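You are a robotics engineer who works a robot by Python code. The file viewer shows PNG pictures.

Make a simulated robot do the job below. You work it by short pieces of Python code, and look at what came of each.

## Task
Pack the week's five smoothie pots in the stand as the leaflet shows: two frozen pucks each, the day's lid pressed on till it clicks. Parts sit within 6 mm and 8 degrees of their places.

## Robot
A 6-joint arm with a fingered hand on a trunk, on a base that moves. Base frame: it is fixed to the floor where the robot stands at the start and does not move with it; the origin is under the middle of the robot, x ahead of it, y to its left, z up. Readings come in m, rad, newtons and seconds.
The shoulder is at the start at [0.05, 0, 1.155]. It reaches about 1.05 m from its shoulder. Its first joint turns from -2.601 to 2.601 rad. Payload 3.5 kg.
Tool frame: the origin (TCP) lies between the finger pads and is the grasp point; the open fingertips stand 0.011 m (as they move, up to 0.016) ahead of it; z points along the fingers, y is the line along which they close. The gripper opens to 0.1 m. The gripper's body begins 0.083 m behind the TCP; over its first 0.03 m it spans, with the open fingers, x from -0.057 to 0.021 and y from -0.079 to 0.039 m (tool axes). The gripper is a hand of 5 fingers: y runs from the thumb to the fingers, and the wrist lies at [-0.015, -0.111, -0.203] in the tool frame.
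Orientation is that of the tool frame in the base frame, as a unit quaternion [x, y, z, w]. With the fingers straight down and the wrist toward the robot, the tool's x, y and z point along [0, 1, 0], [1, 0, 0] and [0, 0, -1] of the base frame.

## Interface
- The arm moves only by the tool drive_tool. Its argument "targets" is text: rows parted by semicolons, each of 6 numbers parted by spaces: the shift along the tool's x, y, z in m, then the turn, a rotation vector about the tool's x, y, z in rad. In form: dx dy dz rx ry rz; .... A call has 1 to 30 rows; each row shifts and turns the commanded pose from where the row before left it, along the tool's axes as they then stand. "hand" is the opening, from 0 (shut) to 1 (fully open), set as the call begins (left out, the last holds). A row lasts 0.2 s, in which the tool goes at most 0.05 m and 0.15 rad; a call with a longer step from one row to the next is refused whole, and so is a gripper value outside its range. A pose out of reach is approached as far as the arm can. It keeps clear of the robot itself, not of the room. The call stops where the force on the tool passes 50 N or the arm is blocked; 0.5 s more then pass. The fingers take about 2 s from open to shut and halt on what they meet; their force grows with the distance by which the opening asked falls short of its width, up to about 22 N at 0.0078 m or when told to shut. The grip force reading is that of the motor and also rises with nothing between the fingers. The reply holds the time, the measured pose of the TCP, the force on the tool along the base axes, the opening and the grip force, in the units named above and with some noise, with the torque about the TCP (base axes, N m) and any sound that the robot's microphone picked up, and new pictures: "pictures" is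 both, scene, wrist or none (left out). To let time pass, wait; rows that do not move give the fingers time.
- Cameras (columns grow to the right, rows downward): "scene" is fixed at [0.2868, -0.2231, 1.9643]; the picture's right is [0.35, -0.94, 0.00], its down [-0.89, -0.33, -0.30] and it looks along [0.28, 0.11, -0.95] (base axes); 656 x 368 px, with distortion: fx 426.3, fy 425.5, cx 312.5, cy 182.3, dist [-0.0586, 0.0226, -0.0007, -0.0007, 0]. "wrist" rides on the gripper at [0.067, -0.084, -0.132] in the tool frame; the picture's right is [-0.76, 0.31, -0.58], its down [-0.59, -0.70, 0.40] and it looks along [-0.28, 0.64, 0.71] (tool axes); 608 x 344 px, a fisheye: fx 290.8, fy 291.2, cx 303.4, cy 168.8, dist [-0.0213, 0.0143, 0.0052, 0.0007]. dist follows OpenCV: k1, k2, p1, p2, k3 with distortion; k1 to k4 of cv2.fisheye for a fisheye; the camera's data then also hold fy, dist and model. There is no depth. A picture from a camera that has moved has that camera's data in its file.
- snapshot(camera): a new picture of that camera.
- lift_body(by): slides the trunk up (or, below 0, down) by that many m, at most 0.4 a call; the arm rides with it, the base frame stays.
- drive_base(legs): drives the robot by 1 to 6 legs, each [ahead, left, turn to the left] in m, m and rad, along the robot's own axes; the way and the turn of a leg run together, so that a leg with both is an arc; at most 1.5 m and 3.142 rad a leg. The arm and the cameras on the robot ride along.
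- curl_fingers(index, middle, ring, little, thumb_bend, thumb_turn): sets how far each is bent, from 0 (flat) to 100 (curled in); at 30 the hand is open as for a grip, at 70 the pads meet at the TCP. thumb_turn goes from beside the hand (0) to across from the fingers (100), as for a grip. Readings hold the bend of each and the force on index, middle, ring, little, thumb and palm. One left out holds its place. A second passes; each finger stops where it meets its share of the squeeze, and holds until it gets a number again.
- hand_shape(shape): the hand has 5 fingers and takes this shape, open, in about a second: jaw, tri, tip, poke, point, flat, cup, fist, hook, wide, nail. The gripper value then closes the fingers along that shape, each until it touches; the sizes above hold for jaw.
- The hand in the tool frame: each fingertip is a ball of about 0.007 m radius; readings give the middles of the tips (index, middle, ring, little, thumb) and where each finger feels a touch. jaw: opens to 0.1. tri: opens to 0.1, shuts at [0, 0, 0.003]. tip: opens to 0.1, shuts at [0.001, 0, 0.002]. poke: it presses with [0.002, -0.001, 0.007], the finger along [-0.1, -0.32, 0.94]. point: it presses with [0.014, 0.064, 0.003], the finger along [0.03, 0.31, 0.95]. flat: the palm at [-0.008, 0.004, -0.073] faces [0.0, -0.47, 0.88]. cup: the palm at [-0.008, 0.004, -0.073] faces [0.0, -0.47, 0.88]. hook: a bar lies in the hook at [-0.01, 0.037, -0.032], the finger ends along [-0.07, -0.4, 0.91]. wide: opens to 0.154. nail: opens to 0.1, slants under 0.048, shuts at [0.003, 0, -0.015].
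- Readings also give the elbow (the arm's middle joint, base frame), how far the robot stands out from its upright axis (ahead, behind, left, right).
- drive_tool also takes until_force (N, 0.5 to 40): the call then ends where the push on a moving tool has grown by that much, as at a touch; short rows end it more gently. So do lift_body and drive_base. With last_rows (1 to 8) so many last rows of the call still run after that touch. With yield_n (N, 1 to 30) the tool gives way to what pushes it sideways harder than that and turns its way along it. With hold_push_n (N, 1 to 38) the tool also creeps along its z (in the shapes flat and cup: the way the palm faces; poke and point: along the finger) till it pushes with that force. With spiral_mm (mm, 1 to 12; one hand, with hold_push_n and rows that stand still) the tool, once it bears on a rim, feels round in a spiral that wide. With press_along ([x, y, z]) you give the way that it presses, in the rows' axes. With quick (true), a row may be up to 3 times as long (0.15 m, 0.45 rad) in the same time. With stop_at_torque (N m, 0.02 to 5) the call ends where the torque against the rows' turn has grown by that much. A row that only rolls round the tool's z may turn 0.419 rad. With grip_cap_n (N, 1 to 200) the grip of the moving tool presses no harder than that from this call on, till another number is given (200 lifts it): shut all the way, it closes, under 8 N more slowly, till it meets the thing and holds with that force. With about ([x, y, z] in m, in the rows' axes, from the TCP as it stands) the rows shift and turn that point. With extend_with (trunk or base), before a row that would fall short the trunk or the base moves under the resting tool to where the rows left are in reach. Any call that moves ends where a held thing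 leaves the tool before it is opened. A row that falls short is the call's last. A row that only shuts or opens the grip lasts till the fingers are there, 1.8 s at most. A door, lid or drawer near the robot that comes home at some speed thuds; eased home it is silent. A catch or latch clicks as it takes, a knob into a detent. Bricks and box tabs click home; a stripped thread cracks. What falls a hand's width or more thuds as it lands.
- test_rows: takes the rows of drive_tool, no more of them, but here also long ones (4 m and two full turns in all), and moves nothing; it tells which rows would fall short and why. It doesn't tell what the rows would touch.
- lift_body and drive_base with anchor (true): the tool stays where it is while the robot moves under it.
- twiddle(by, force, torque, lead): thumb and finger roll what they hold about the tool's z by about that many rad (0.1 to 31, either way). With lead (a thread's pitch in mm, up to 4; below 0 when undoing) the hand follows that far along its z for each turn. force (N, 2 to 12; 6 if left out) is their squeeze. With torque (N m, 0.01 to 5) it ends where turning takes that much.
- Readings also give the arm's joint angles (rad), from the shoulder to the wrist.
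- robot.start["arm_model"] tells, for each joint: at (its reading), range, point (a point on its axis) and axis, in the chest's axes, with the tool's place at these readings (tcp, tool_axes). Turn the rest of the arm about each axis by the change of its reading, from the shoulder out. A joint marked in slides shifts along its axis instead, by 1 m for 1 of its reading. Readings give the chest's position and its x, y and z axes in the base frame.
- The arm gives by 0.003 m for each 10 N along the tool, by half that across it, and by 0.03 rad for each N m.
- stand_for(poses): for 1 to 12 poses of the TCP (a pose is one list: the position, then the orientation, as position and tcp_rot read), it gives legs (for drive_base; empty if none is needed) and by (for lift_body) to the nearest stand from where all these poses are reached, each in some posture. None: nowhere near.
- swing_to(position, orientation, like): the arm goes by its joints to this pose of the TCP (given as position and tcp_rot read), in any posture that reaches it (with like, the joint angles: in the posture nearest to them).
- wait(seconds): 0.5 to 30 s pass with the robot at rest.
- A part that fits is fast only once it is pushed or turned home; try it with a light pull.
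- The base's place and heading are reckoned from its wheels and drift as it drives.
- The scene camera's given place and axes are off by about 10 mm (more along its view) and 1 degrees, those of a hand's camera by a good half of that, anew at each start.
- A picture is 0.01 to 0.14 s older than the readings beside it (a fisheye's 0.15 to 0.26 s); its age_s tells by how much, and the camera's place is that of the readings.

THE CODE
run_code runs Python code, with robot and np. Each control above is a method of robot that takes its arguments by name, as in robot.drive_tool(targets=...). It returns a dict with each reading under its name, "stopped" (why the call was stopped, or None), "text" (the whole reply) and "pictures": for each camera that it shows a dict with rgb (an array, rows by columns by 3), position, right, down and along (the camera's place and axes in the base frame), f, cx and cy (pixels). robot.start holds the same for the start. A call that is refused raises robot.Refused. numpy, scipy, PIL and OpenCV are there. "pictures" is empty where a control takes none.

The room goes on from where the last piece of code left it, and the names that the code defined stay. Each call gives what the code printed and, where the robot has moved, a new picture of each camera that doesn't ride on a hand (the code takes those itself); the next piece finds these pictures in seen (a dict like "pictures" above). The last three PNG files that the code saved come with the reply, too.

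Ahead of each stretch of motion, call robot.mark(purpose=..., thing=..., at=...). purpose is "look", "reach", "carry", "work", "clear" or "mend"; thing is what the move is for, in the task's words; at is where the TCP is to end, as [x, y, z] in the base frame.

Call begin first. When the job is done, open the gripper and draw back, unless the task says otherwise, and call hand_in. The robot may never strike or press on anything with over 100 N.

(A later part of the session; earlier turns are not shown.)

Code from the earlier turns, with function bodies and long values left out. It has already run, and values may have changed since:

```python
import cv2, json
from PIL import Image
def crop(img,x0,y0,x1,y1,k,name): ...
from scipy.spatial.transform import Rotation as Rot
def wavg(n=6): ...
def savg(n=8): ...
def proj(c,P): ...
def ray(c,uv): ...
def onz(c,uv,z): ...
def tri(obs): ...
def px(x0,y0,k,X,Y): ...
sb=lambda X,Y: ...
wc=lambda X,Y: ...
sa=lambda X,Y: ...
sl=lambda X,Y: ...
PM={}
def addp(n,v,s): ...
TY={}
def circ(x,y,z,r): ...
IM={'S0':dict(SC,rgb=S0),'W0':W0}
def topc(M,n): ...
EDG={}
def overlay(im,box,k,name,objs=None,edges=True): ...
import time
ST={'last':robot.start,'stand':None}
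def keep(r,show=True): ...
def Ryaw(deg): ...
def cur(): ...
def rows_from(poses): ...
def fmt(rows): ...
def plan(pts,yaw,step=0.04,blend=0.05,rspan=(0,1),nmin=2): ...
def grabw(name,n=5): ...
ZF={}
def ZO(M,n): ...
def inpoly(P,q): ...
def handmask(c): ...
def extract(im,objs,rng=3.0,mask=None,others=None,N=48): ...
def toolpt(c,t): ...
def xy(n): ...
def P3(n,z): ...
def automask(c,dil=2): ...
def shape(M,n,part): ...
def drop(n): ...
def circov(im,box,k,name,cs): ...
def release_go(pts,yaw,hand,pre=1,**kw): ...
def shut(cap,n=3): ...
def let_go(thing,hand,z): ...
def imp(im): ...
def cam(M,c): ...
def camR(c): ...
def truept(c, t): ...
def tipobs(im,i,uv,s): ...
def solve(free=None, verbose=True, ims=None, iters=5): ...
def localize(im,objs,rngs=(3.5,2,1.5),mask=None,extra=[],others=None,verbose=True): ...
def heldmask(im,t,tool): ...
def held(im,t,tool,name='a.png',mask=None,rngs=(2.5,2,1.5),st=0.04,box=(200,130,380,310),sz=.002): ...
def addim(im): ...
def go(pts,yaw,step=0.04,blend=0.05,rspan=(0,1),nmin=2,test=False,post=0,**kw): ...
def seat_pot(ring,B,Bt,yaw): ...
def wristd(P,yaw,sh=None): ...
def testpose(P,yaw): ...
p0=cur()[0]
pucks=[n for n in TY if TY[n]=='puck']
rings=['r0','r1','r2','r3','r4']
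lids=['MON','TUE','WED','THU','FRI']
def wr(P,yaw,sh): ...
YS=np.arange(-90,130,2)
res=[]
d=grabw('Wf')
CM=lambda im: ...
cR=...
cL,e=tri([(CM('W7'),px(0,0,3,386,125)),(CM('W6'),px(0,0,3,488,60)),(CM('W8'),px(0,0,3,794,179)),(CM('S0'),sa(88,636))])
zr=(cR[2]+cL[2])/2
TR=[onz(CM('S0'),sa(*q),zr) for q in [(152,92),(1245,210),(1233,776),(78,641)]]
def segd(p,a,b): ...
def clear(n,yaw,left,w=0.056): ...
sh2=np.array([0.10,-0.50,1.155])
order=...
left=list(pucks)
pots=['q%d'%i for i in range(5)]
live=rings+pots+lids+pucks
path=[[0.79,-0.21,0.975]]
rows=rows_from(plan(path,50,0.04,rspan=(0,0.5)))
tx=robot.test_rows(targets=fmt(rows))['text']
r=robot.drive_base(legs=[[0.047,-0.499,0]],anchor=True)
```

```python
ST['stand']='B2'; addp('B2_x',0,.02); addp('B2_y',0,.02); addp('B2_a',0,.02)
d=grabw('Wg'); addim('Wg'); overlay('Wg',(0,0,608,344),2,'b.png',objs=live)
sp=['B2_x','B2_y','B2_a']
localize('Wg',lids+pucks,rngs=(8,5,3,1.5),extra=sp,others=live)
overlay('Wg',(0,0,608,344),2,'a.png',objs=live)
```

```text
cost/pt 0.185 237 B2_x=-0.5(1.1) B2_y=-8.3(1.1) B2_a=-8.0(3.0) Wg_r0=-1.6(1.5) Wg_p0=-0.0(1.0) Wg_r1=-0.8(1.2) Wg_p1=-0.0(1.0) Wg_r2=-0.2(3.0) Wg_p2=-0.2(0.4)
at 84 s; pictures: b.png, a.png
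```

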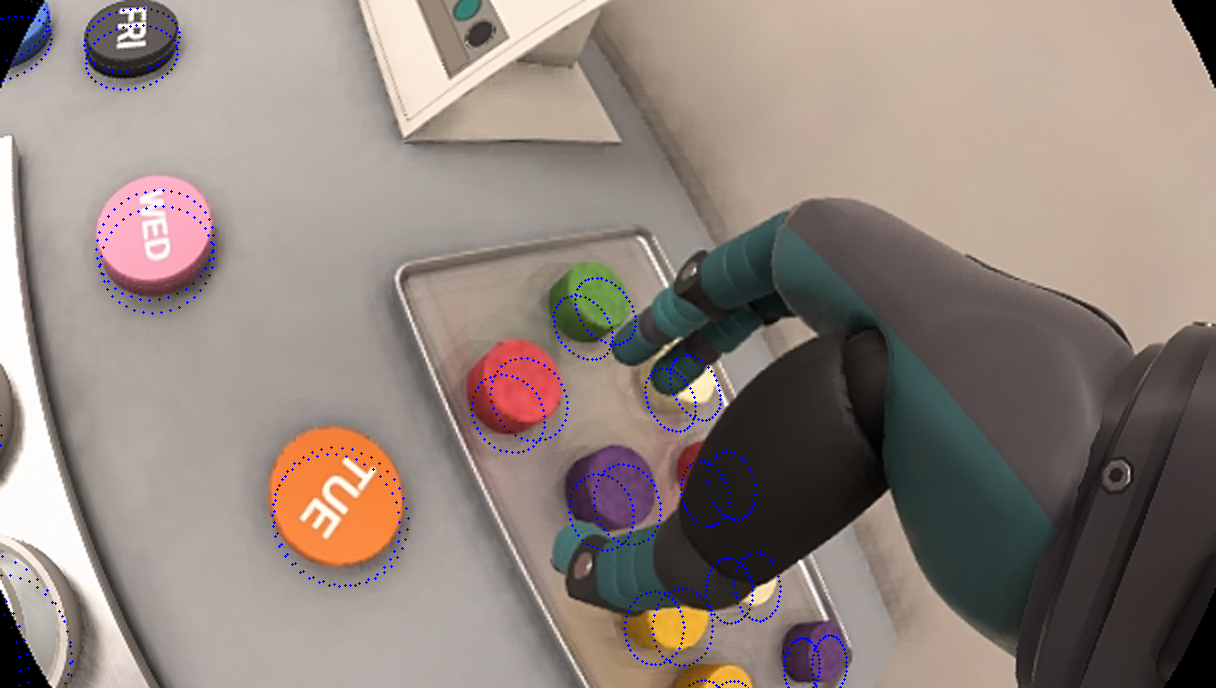

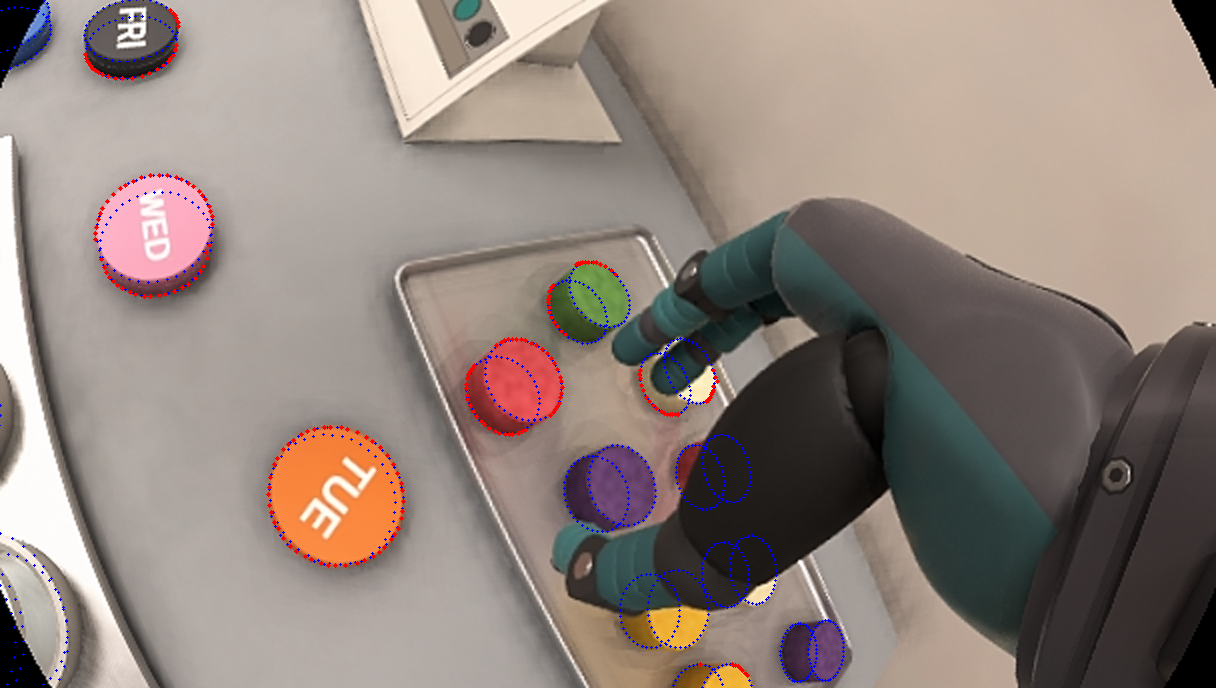

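```python
def toR(P):
    s=ST['stand']; o=np.array([0.7,-0.3,0])
    return Rot.from_rotvec([0,0,-PM[s+'_a']]).apply(np.array(P)-o-[PM[s+'_x'],PM[s+'_y'],0])+o
def Q3(n,z): return toR(P3(n,z))
def automask(c,dil=2):
    rgb=c['rgb'].astype(np.float32); lab=cv2.cvtColor(np.clip(rgb/255,0,1),cv2.COLOR_RGB2Lab)
    reg=np.zeros((344,608),np.uint8); cv2.fillPoly(reg,[np.array([(385,95),(608,95),(608,344),(255,344),(260,240),(290,225),(285,165),(315,135)])],1)
    ch=np.hypot(lab[:,:,1],lab[:,:,2])
    m=((((lab[:,:,0]<40)&(ch<12))|((lab[:,:,1]<-7)&(lab[:,:,2]<7)))&(reg>0)).astype(np.uint8)
    m=cv2.morphologyEx(m,cv2.MORPH_OPEN,np.ones((2,2),np.uint8))
    cv2.fillPoly(m,[np.array([(395,100),(608,100),(608,344),(290,320),(300,280),(345,262),(355,220),(390,170)])],1)
    m=cv2.morphologyEx(m,cv2.MORPH_CLOSE,np.ones((5,5),np.uint8))
    m=cv2.dilate(m,np.ones((2*dil+1,2*dil+1),np.uint8))
    yy,xx=np.mgrid[:344,:608]; m[np.hypot(xx-303.4,yy-168.8)>298]=1
    return m
def checked(path,yaw,**kw):
    pk={k:kw[k] for k in ('step','blend','rspan') if k in kw}
    tx=robot.test_rows(targets=fmt(rows_from(plan(path,yaw,**pk))))['text']
    assert tx.startswith('every'),tx[:400]
    return go(path,yaw,**kw)
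ZP=0.8735
checked([Q3('b1',0.935),Q3('b1',ZP)],50,step=0.025,blend=0.04,post=1)
d=grabw('Wh'); localize('Wh',lids+pucks,extra=sp,others=live)
overlay('Wh',(100,60,420,344),4,'a.png',objs=live)
print('puck in tool',Ryaw(50).T@(P3('b1',0.853)-truept(d,[0,0,0])))
```

```text
t 86.7 p [ 0.8619 -0.2153  0.8736] yaw 49.9 tilt [0.001 0.002] F [0.5, -0.4, 0.3] T [0.01, 0.0, -0.01] w 0.0566 ff [0.1, 0.1, 0.0, 0.0, 0.0, 0.0] stop None []
cost/pt 0.458 186 B2_x=2.0(1.1) B2_y=-6.9(1.1) B2_a=-9.5(3.0) Wh_r0=-1.6(1.7) Wh_p0=0.0(1.0) Wh_r1=1.9(1.4) Wh_p1=-0.0(1.0) Wh_r2=-0.2(3.0) Wh_p2=-2.0(0.3)
puck in tool [ 0.0005 -0.0024  0.0183]
at 87 s; pictures: scene, a.png
```

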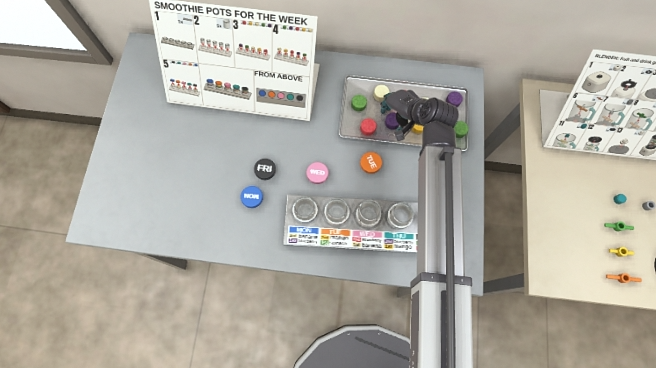

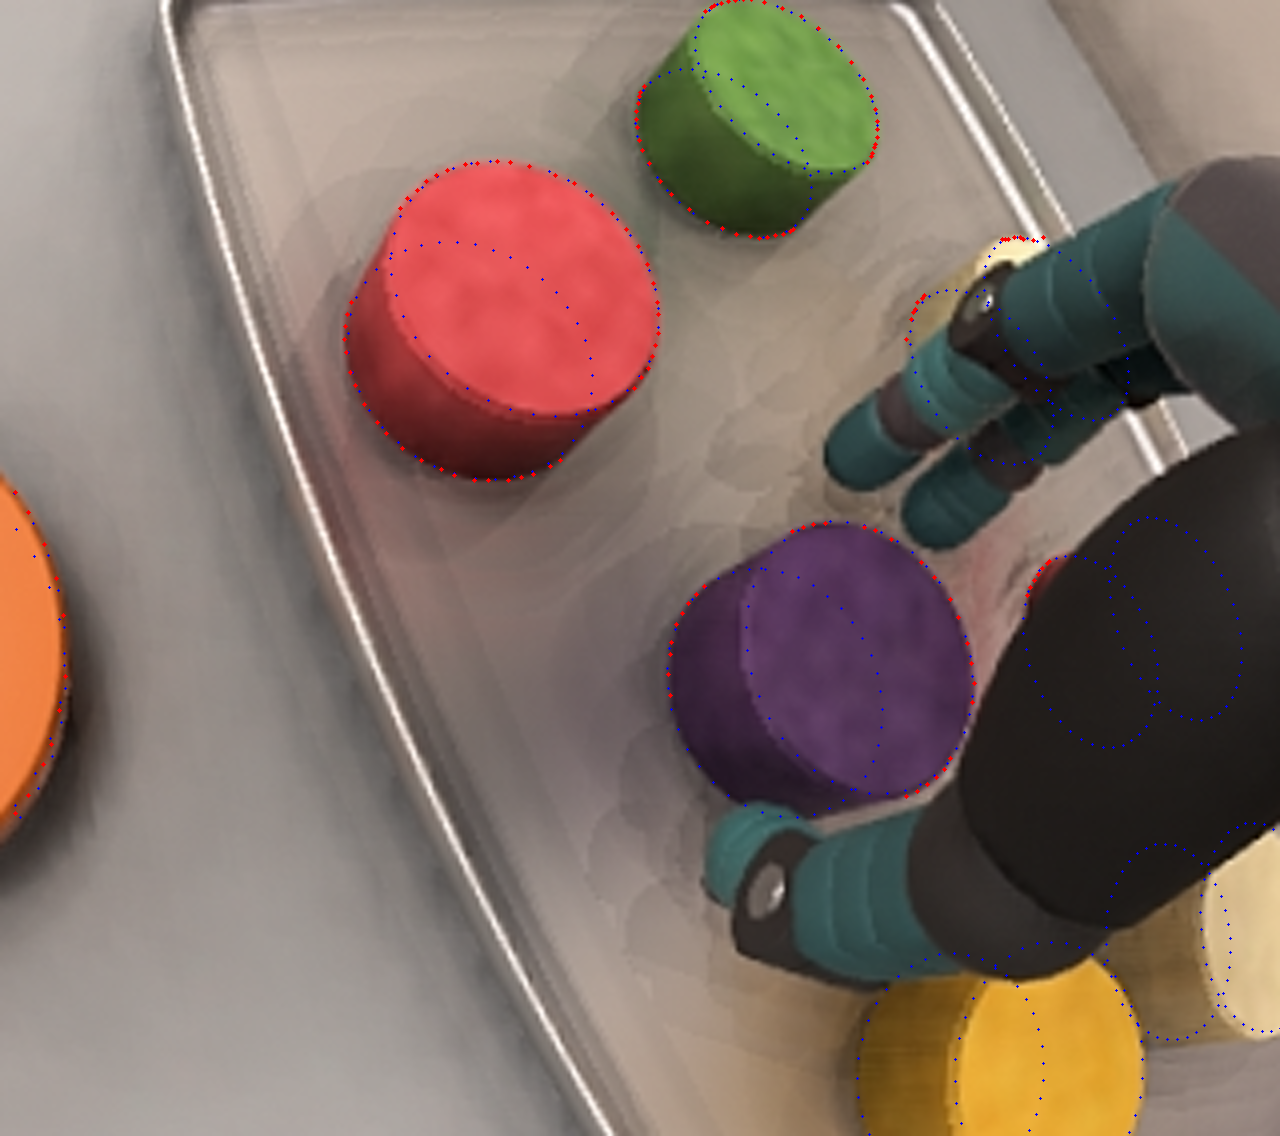

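```python
solve(free=sp+imp('Wg')+imp('Wh'),ims=['Wg','Wh'])
shut(8)
live.remove('b1'); pucks.remove('b1')
robot.mark(purpose='carry',thing='blueberry puck',at=Q3('q0',0.935).tolist())
p0=cur()[0]; tgt=Q3('q0',0.952)
checked([[p0[0],p0[1],0.95],[tgt[0],tgt[1],0.98],tgt],64,step=0.04,blend=0.04,rspan=(0.15,0.8),post=1)
d=grabw('Wi')
localize('Wi',rings+pots+lids,mask=heldmask('Wi','puck',[0,-0.001,0.019]),others=live)
overlay('Wi',(100,60,420,344),4,'b.png',objs=live)
B,lean,Bt=held('Wi','puck',[0.0,-0.001,0.0185]); print(xy('q0'))
```

```text
cost/pt 0.31 423 B2_x=0.8(0.8) B2_y=-7.6(0.8) B2_a=-8.7(2.1) Wg_r0=-2.1(1.4) Wg_p0=-1.0(0.8) Wg_r1=-0.1(1.2) Wg_p1=-0.6(0.8) Wg_r2=0.6(2.1) Wg_p2=-0.0(0.4) Wh_r0=-1.2(1.6) Wh_p0=1.0(0.8) Wh_r1=1.3(1.4) Wh_p1=0.6(0.8) Wh_r2=-1.1(2.1) Wh_p2=-2.1(0.3)
t 88.6 p [ 0.8619 -0.2152  0.8735] yaw 49.9 tilt [0.001 0.002] F [-0.1, 0.0, -1.3] T [0.01, -0.05, -0.04] w 0.0366 ff [2.3, 2.2, 0.1, 0.0, 4.2, 0.0] stop None ['mean force: [-0.1, 0.1, 0.18]', 'touch: [[0.007, 0.017, 0.0037], [-0.0067, 0.0177, 0.0024], -, -, [0.001, -0.0218, 0.0029]]']
  grip 5.6 [0.0077, 0.023, 0.0036] [-0.0073, 0.0229, 0.0035] [0.0009, -0.0287, 0.0034]
t 91.7 p [ 0.5263 -0.0877  0.9516] yaw 64.0 tilt [-0.002 -0.01 ] F [0.0, -0.9, -1.2] T [-0.03, 0.0, -0.01] w 0.0337 ff [3.6, 3.8, 0.0, 0.0, 7.4, 0.1] stop None ['touch: [[0.0072, 0.0168, 0.0037], [-0.0069, 0.0173, 0.0029], -, -, [0.0011, -0.0217, 0.0028]]']
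cost/pt 0.205 119 Wi_r0=-3.3(1.6) Wi_p0=1.2(0.5) Wi_r1=-0.9(1.9) Wi_p1=0.6(0.4) Wi_r2=1.3(1.3) Wi_p2=0.7(0.6)
held bottom [ 0.5306 -0.0954  0.9327] tool [-0.0009 -0.001   0.0193] lean deg [1.2 1.2] sd [0.0005 0.0005 0.0006 0.022  0.0302]
[ 0.5303 -0.0917]
at 92 s; pictures: scene, b.png, a.png
```

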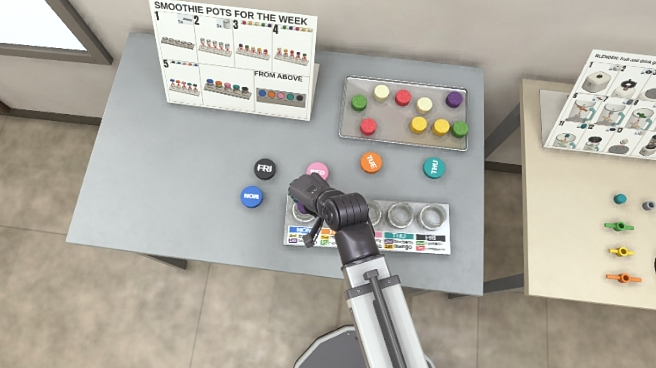

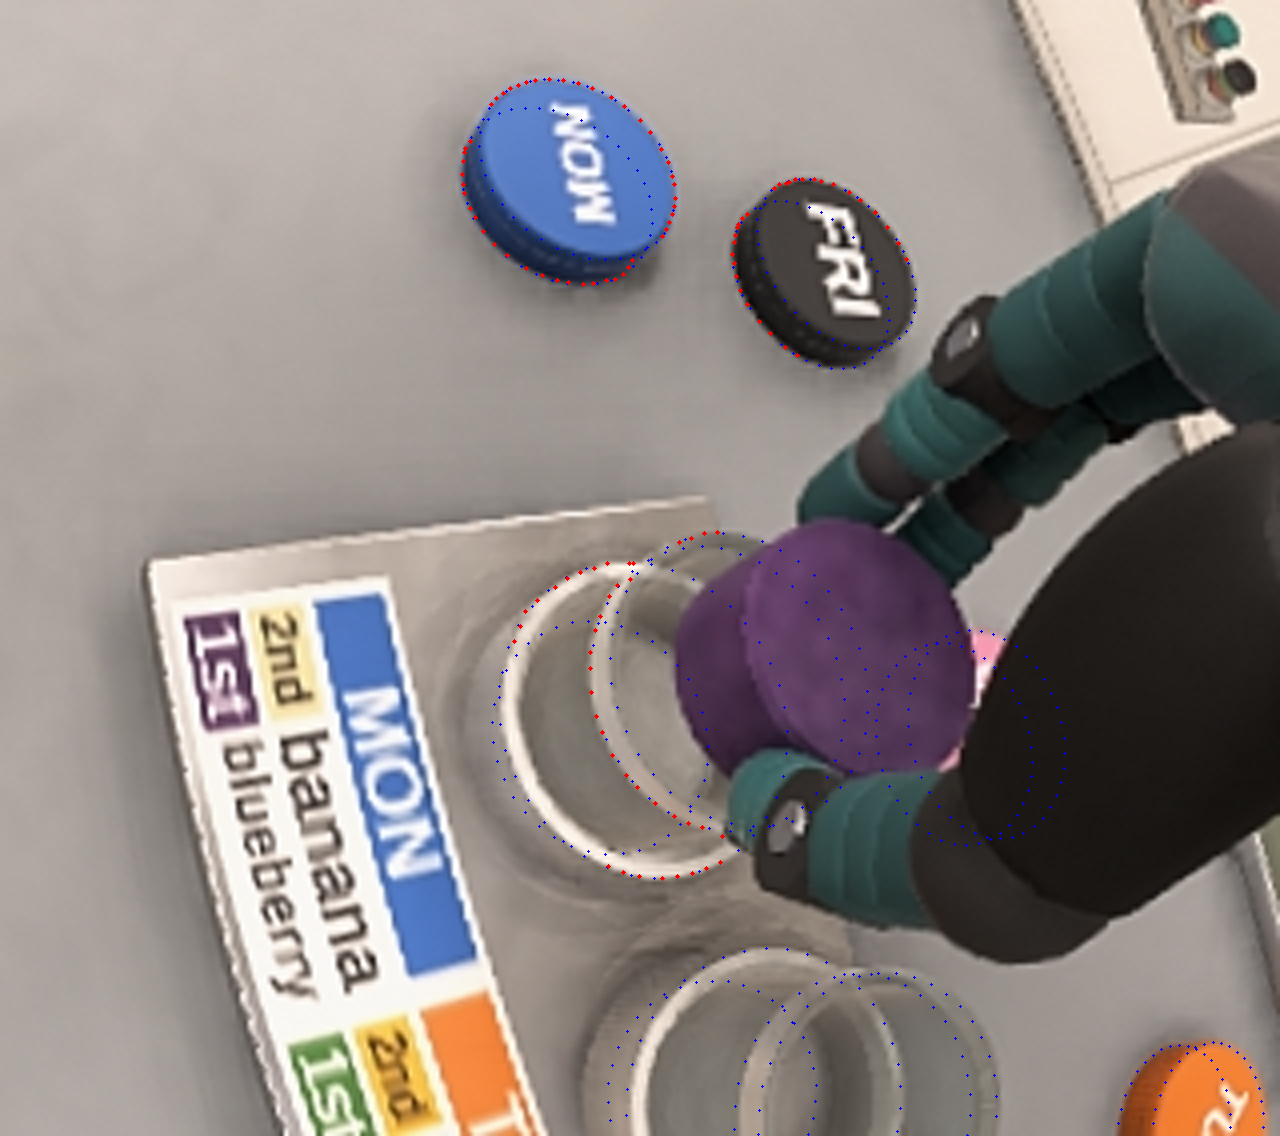

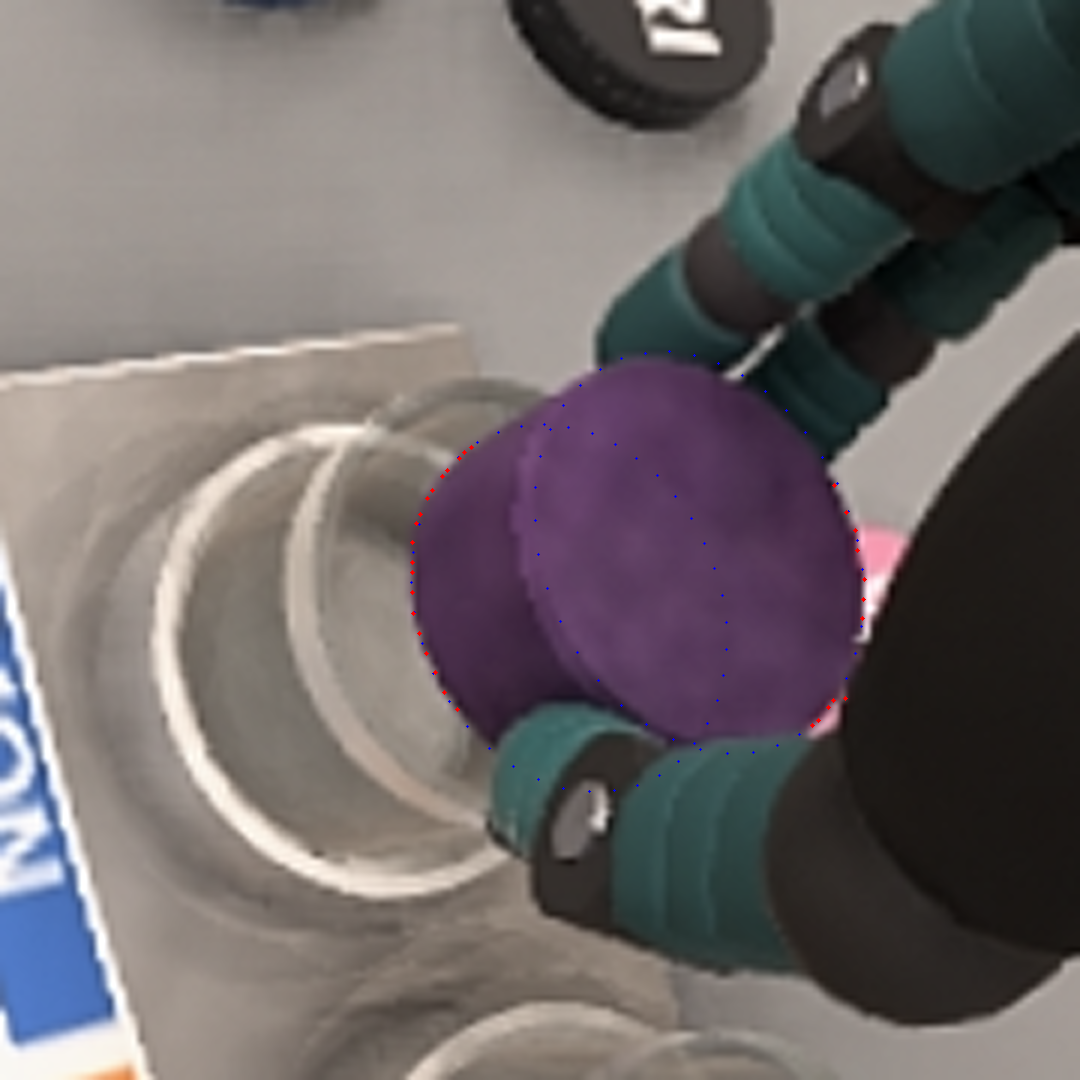

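```python
def rimz(): return PM['zt']+PM['floorH']+PM['potH']
def dip(pot,B,im,yaw,gap=0.013):
    p0=cur()[0]; T=truept(IM[im],[0,0,0]); dxy=xy(pot)-B[:2]; dz=rimz()+gap-T[2]
    print('  shift',dxy*1000,'dz',dz)
    t=p0[:2]+dxy
    return go([[t[0],t[1],p0[2]-0.005],[t[0],t[1],p0[2]+dz]],yaw,step=0.005,blend=0.003,until_force=2.5)
r=dip('q0',B,'Wi',64)
d=grabw('Wj',3); localize('Wj',rings+pots+lids,mask=heldmask('Wj','puck',[0,-0.001,0.019]),others=live)
B,lean,Bt=held('Wj','puck',Bt); print(xy('q0'),truept(d,[0,0,0]),rimz())
```

```text
shift [-0.2167  3.6402] dz -0.017546510581808894
t 93.4 p [ 0.5267 -0.0844  0.9364] yaw 64.0 tilt [0.004 0.001] F [0.5, 0.2, 0.1] T [-0.01, 0.01, 0.0] w 0.0337 ff [3.6, 3.8, 0.0, 0.0, 7.4, 0.1] stop None ['touch: [[0.0075, 0.017, 0.0045], [-0.0075, 0.0171, 0.0028], -, -, [0.0008, -0.0224, 0.0029]]']
cost/pt 0.139 93 Wj_r0=-0.3(2.0) Wj_p0=-1.4(0.5) Wj_r1=2.0(2.0) Wj_p1=-0.2(0.5) Wj_r2=0.0(1.3) Wj_p2=-0.8(0.7)
held bottom [ 0.5299 -0.0913  0.9156] tool [-0.0023  0.0005  0.0199] lean deg [1.7 1.1] sd [0.0006 0.0005 0.0006 0.021  0.0298]
[ 0.5303 -0.0917] [ 0.5275 -0.0907  0.9355] 0.921470989230562
at 93 s; pictures: scene, a.png
```

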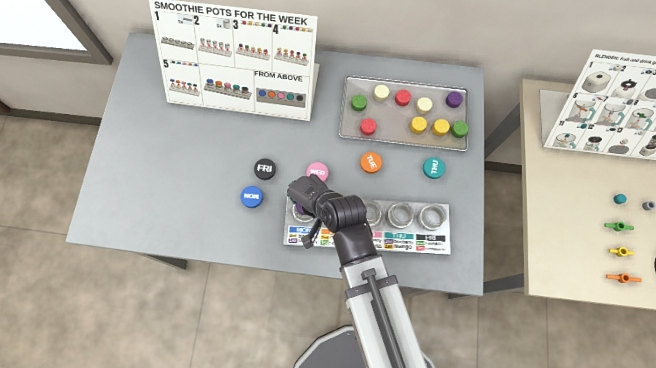

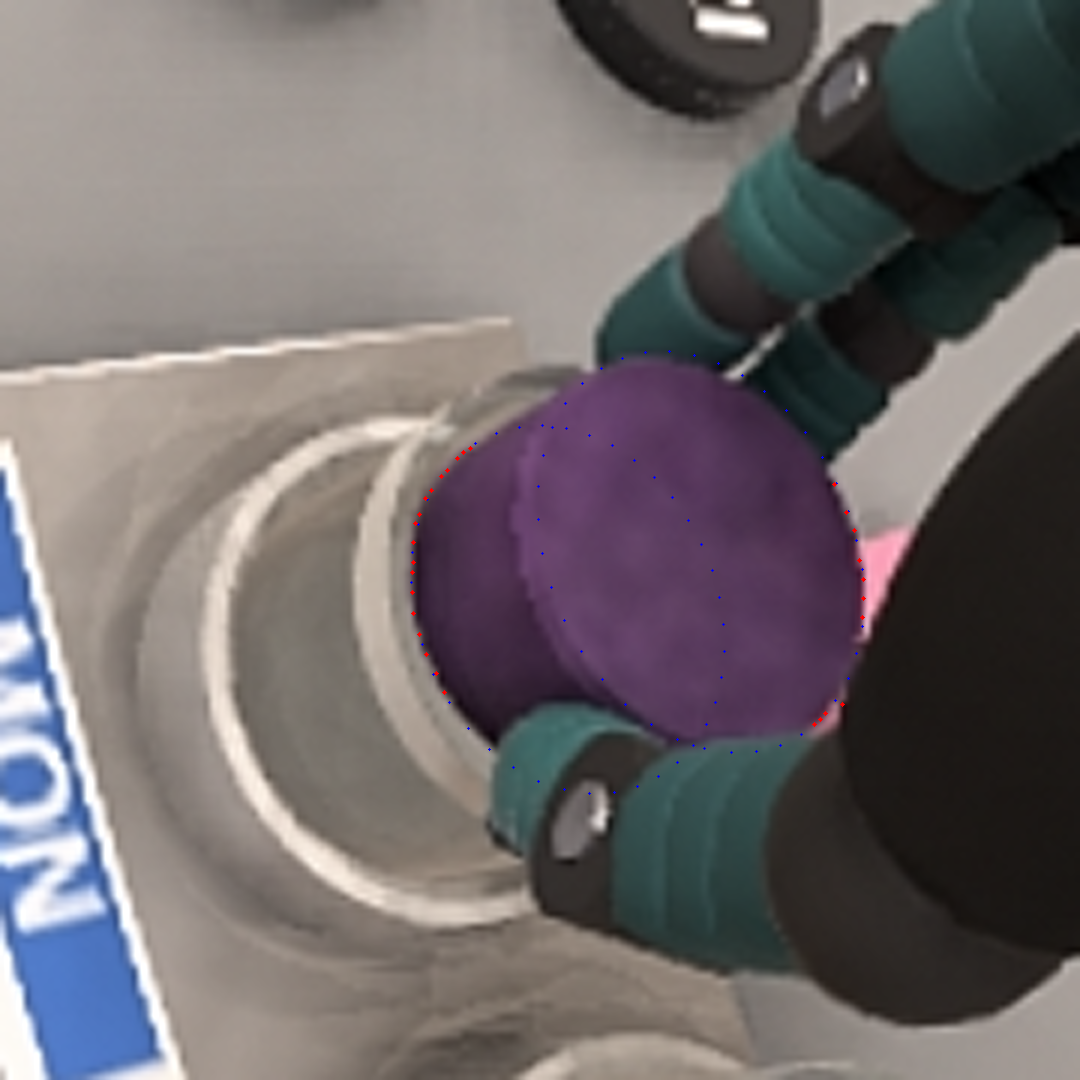

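```python
r=let_go('blueberry puck',0.57,0.965)
d=grabw('Wk',3); crop(d['rgb'],200,130,380,310,6,'a.png')
```

```text
t 95.1 p [ 0.5262 -0.0843  0.9362] yaw 64.0 tilt [0.004 0.001] F [-0.5, 0.5, 0.1] T [0.01, 0.05, 0.03] w 0.0578 ff [0.0, 0.0, 0.0, 0.0, 0.0, 0.0] stop None ['mean force: [-0.05, -0.16, -0.17]']
at 95 s; pictures: scene, a.png
```

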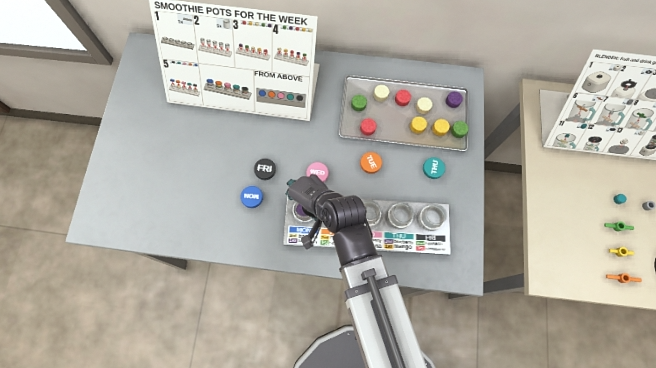

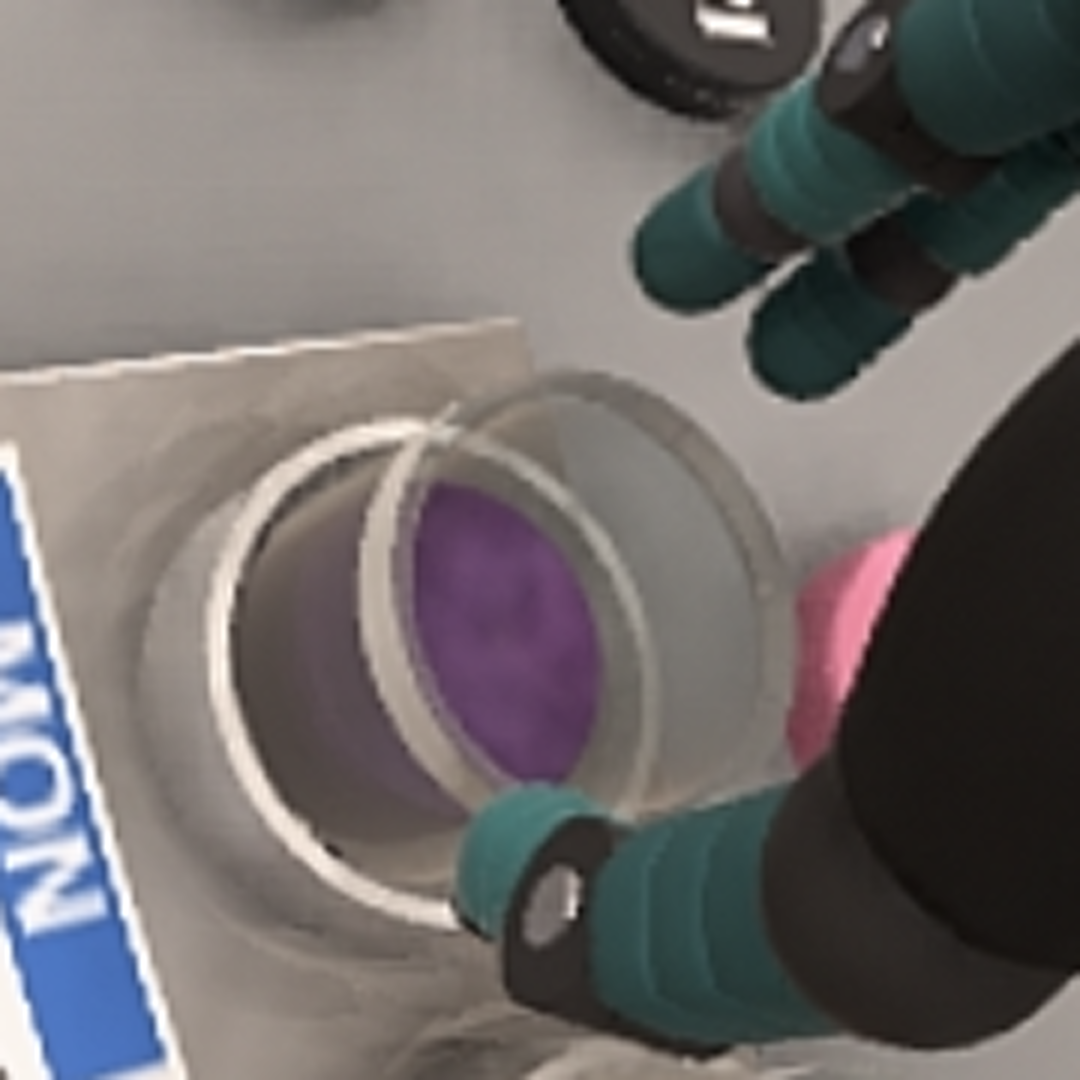

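```python
localize('Wk',rings+pots+lids,others=live)
circov('Wk',(200,130,380,310),6,'b.png',[(*xy('q0'),0.889,0.0208),(*xy('q0'),rimz(),0.026)])
print('leaflet foot',onz(CM('S0'),[(310,120),(166,101),(319,64)],0.849))
cnt=[0]
def nim(): cnt[0]+=1; return 'W_%d'%cnt[0]
def look(t=None,tool=None,n=4):
    im=nim(); grabw(im,n)
    localize(im,live,mask=heldmask(im,t,tool) if t else None,others=live,verbose=False)
    return im
NAME={'b':'blueberry puck','g':'spinach puck','c':'banana puck','y':'mango puck','s':'strawberry puck'}
def tile(ims,name,box=(190,120,400,320),k=3):
    out=[]
    for im,objs in ims:
        overlay(im,box,k,'/tmp/t.png',objs=objs,edges=False); out.append(np.array(Image.open('/tmp/t.png')))
    Image.fromarray(np.concatenate(out,1)).save(name)
def reach_puck(n,yaw):
    p0=cur()[0]; t=Q3(n,ZP+0.0007)
    robot.mark(purpose='reach',thing=NAME[n[0]],at=t.tolist())
    checked([[p0[0],p0[1],0.972],[t[0],t[1],0.945],t],yaw,step=0.042,blend=0.04,rspan=(0.15,0.8),post=1)
    im=look(); e=Ryaw(yaw).T@(P3(n,0.853)-truept(IM[im],[0,0,0])); print('  puck in tool',e); return im,e
im,e=reach_puck('g1',50); tile([(im,live)],'a.png',k=5)
```

```text
cost/pt 0.184 122 Wk_r0=-2.4(1.2) Wk_p0=-0.7(0.4) Wk_r1=3.4(1.8) Wk_p1=0.3(0.3) Wk_r2=1.5(1.1) Wk_p2=0.1(0.4)
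leaflet foot [[ 0.7884 -0.0057  0.849 ]
 [ 0.697   0.4114  0.849 ]
 [ 0.9711  0.0366  0.849 ]]
t 98.1 p [ 0.8812 -0.1066  0.8714] yaw 50.4 tilt [-0.003  0.003] F [-0.4, 0.3, 0.1] T [0.0, -0.02, 0.05] w 0.0577 ff [0.1, 0.0, 0.0, 0.0, 0.1, 0.0] stop None []
  puck in tool [-0.0004 -0.0045  0.0217]
at 98 s; pictures: scene, b.png, t.png, a.png
```

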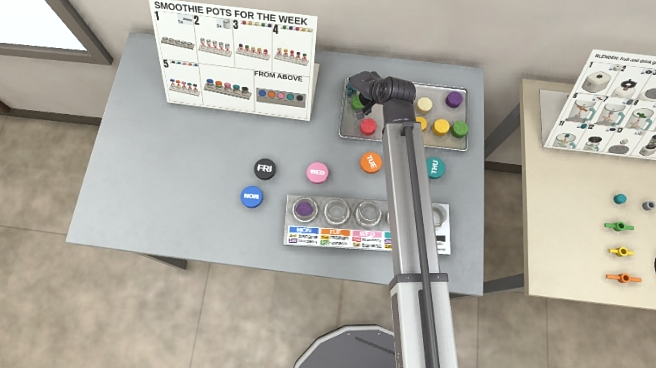

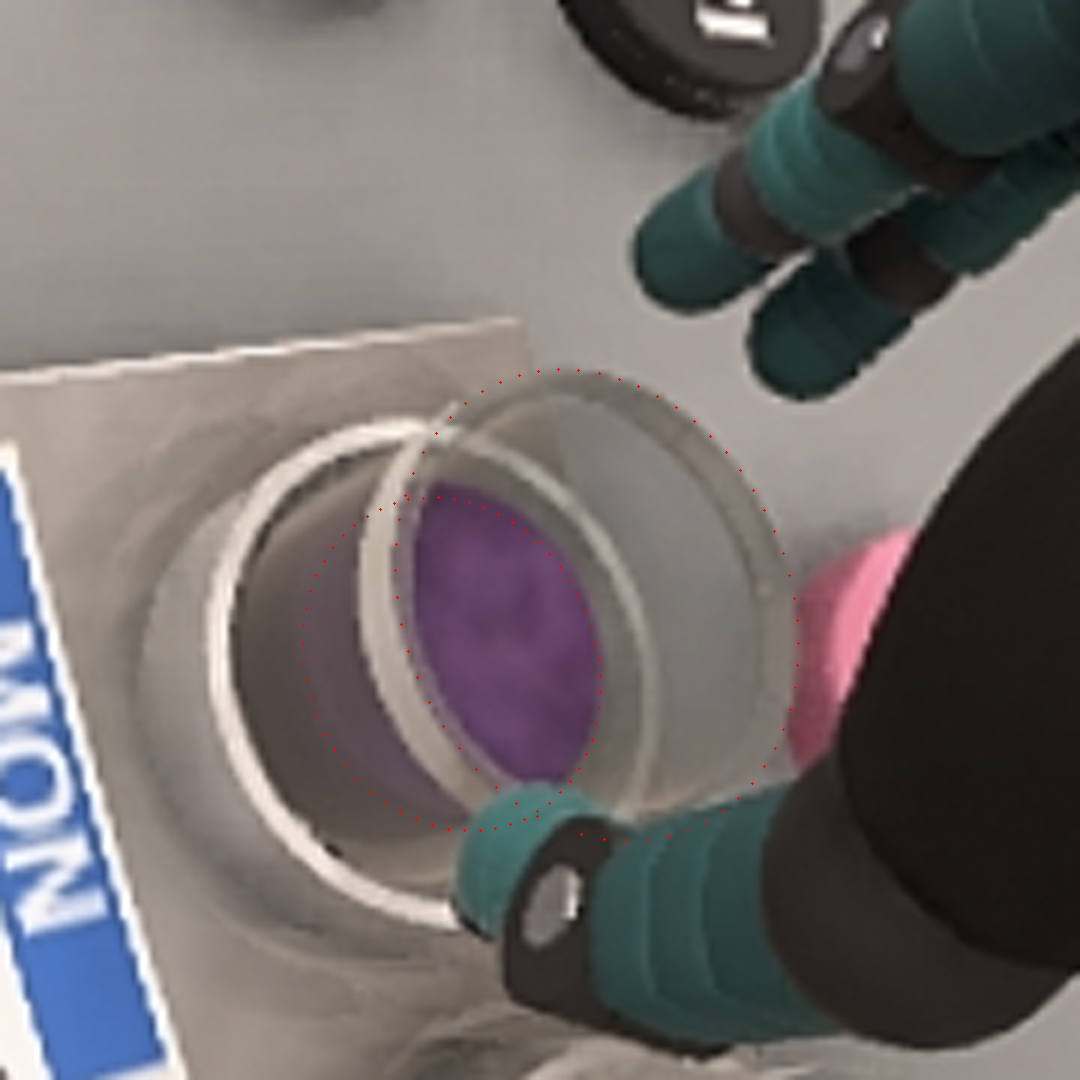

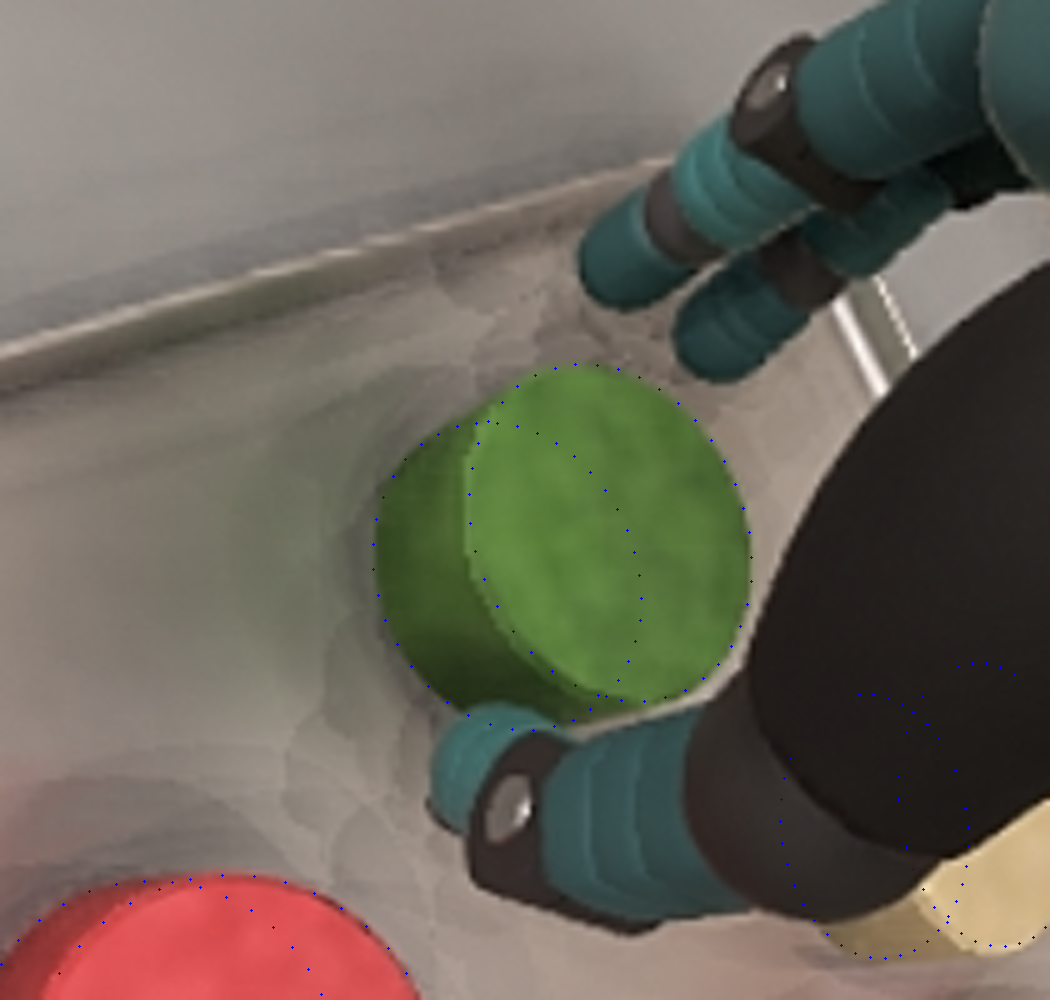

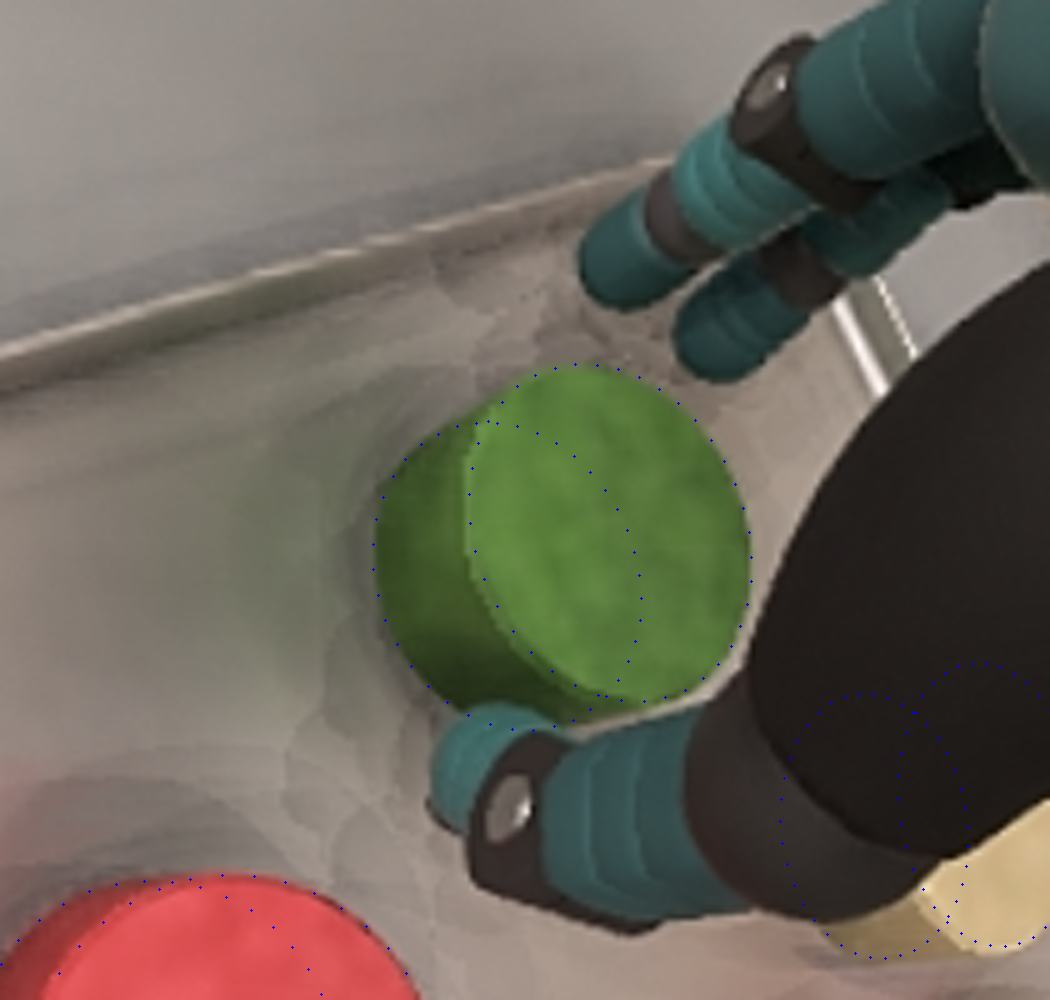

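```python
def ovimg(im,box,k,objs,edges=False):
    c=IM[im]; C=cam(PM,c); x0,y0,x1,y1=box
    o=cv2.resize(np.clip(c['rgb'][y0:y1,x0:x1],0,255).astype(np.uint8),None,fx=k,fy=k,interpolation=cv2.INTER_CUBIC)
    T=lambda P:((P-[x0,y0]+.5)*k-.5)
    for n in objs:
        for part in (['rim'] if TY[n]=='pot' else ['a']):
            for q in T(proj(C,shape(PM,n,part)))[::3]:
                if abs(q).max()<1e4: cv2.circle(o,(int(round(q[0])),int(round(q[1]))),1,(0,0,255),-1)
            if edges and (im,n,part) in EDG:
                for q in T(EDG[(im,n,part)][0]): cv2.circle(o,(int(round(q[0])),int(round(q[1]))),1,(255,0,0),-1)
    return o
def tile(ims,name,box=(190,120,400,320),k=3):
    Image.fromarray(np.concatenate([ovimg(im,box,k,objs) for im,objs in ims],1)).save(name)
for i in range(3):
    s=robot.snapshot(camera='wrist'); q=s['pictures']['wrist']; print(s.get('time_s'),q['age_s'],q['position'],q['along'],np.abs(q['rgb'].astype(float)-IM[im]['rgb']).mean())
    time.sleep(.5)
print(IM[im]['position'])
im2=look(); print(Ryaw(50).T@(P3('g1',0.853)-truept(IM[im2],[0,0,0])))
b2ims=[k for k in IM if IM[k].get('stand')=='B2']
solve()
for k in b2ims: print(k,np.array([PM[q] for q in imp(k)])*1000,[ (kk[1],len(v[0])) for kk,v in EDG.items() if kk[0]==k])
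print(Ryaw(50).T@(P3('g1',0.853)-truept(IM[im2],[0,0,0])))
overlay(im2,(0,0,608,344),2,'a.png',objs=live)
```

```text
None 0.184 [ 0.7762 -0.1304  1.0034] [ 0.625   0.3149 -0.7143] 7.193956628034476
None 0.184 [ 0.7762 -0.1304  1.0034] [ 0.625   0.3149 -0.7143] 3.238007525627295
None 0.184 [ 0.7762 -0.1304  1.0034] [ 0.625   0.3149 -0.7143] 9.615545552198082
[ 0.7762 -0.1304  1.0034]
[-0.0004 -0.0045  0.0217]
cost/pt 0.156 6995 sp0=0.4(2.1) sr0=0.7(2.3) wp0=-4.9(0.5) wr0=-3.3(1.3) sp1=-2.3(2.6) sr1=-16.0(1.9) wp1=0.3(0.4) wr1=-6.2(1.2) sp2=17.4(1.7) sr2=-5.7(1.4) wp2=-5.8(1.0) wr2=-1.8(1.3) zt=848.8(1.1) ringR=32.0(0.1) ringH=37.0(0.2) lidR=29.1(0.1) lidH=13.2(0.2) puckR=20.9(0.1) puckH=22.7(0.1) potR=26.1(0.1) potH=57.6(0.2) potRb=25.5(0.1) trayH=4.4(0.2) bandH=7.4(0.3) sbias=-102.1(33.8) sbiasr=72.7(42.0) wbias=-42.2(36.1) floorH=15.0(0.7) B2_x=0.7(0.6) B2_y=-7.5(0.6) B2_a=-7.7(1.5)
Wg [-1.7734  1.3426 -0.4997 -0.577  -0.8258 -0.5811] [('TUE', 48), ('WED', 48), ('FRI', 30), ('g1', 26), ('c1', 28), ('s1', 48), ('y2', 9)]
Wh [-1.7281  1.3402 -1.2169  0.9524  0.2915 -2.4534] [('TUE', 38), ('g1', 48), ('c1', 15), ('s2', 7), ('s1', 48), ('b1', 30)]
Wi [-1.2606 -2.429  -1.1185  0.7721  0.0939  0.1893] [('r0', 18), ('q0', 23), ('MON', 48), ('FRI', 30)]
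Wj [-0.1472  1.7388 -0.6578 -1.0065 -0.1819 -0.7716] [('r0', 16), ('MON', 48), ('FRI', 29)]
Wk [ 0.1959  1.6594 -0.3818 -0.9619 -0.1384 -0.8404] [('r0', 13), ('q0', 26), ('MON', 48), ('WED', 6), ('FRI', 29)]
W_1 [ 1.3729 -1.2037  1.0462  0.4179  0.3714  2.7748] [('g1', 35), ('s1', 26)]
W_2 [ 1.3881 -1.2206  0.8479  0.405   0.3706  2.7751] [('g1', 35), ('s1', 26)]
[-0.0004 -0.0047  0.0214]
at 98 s; pictures: a.png
```

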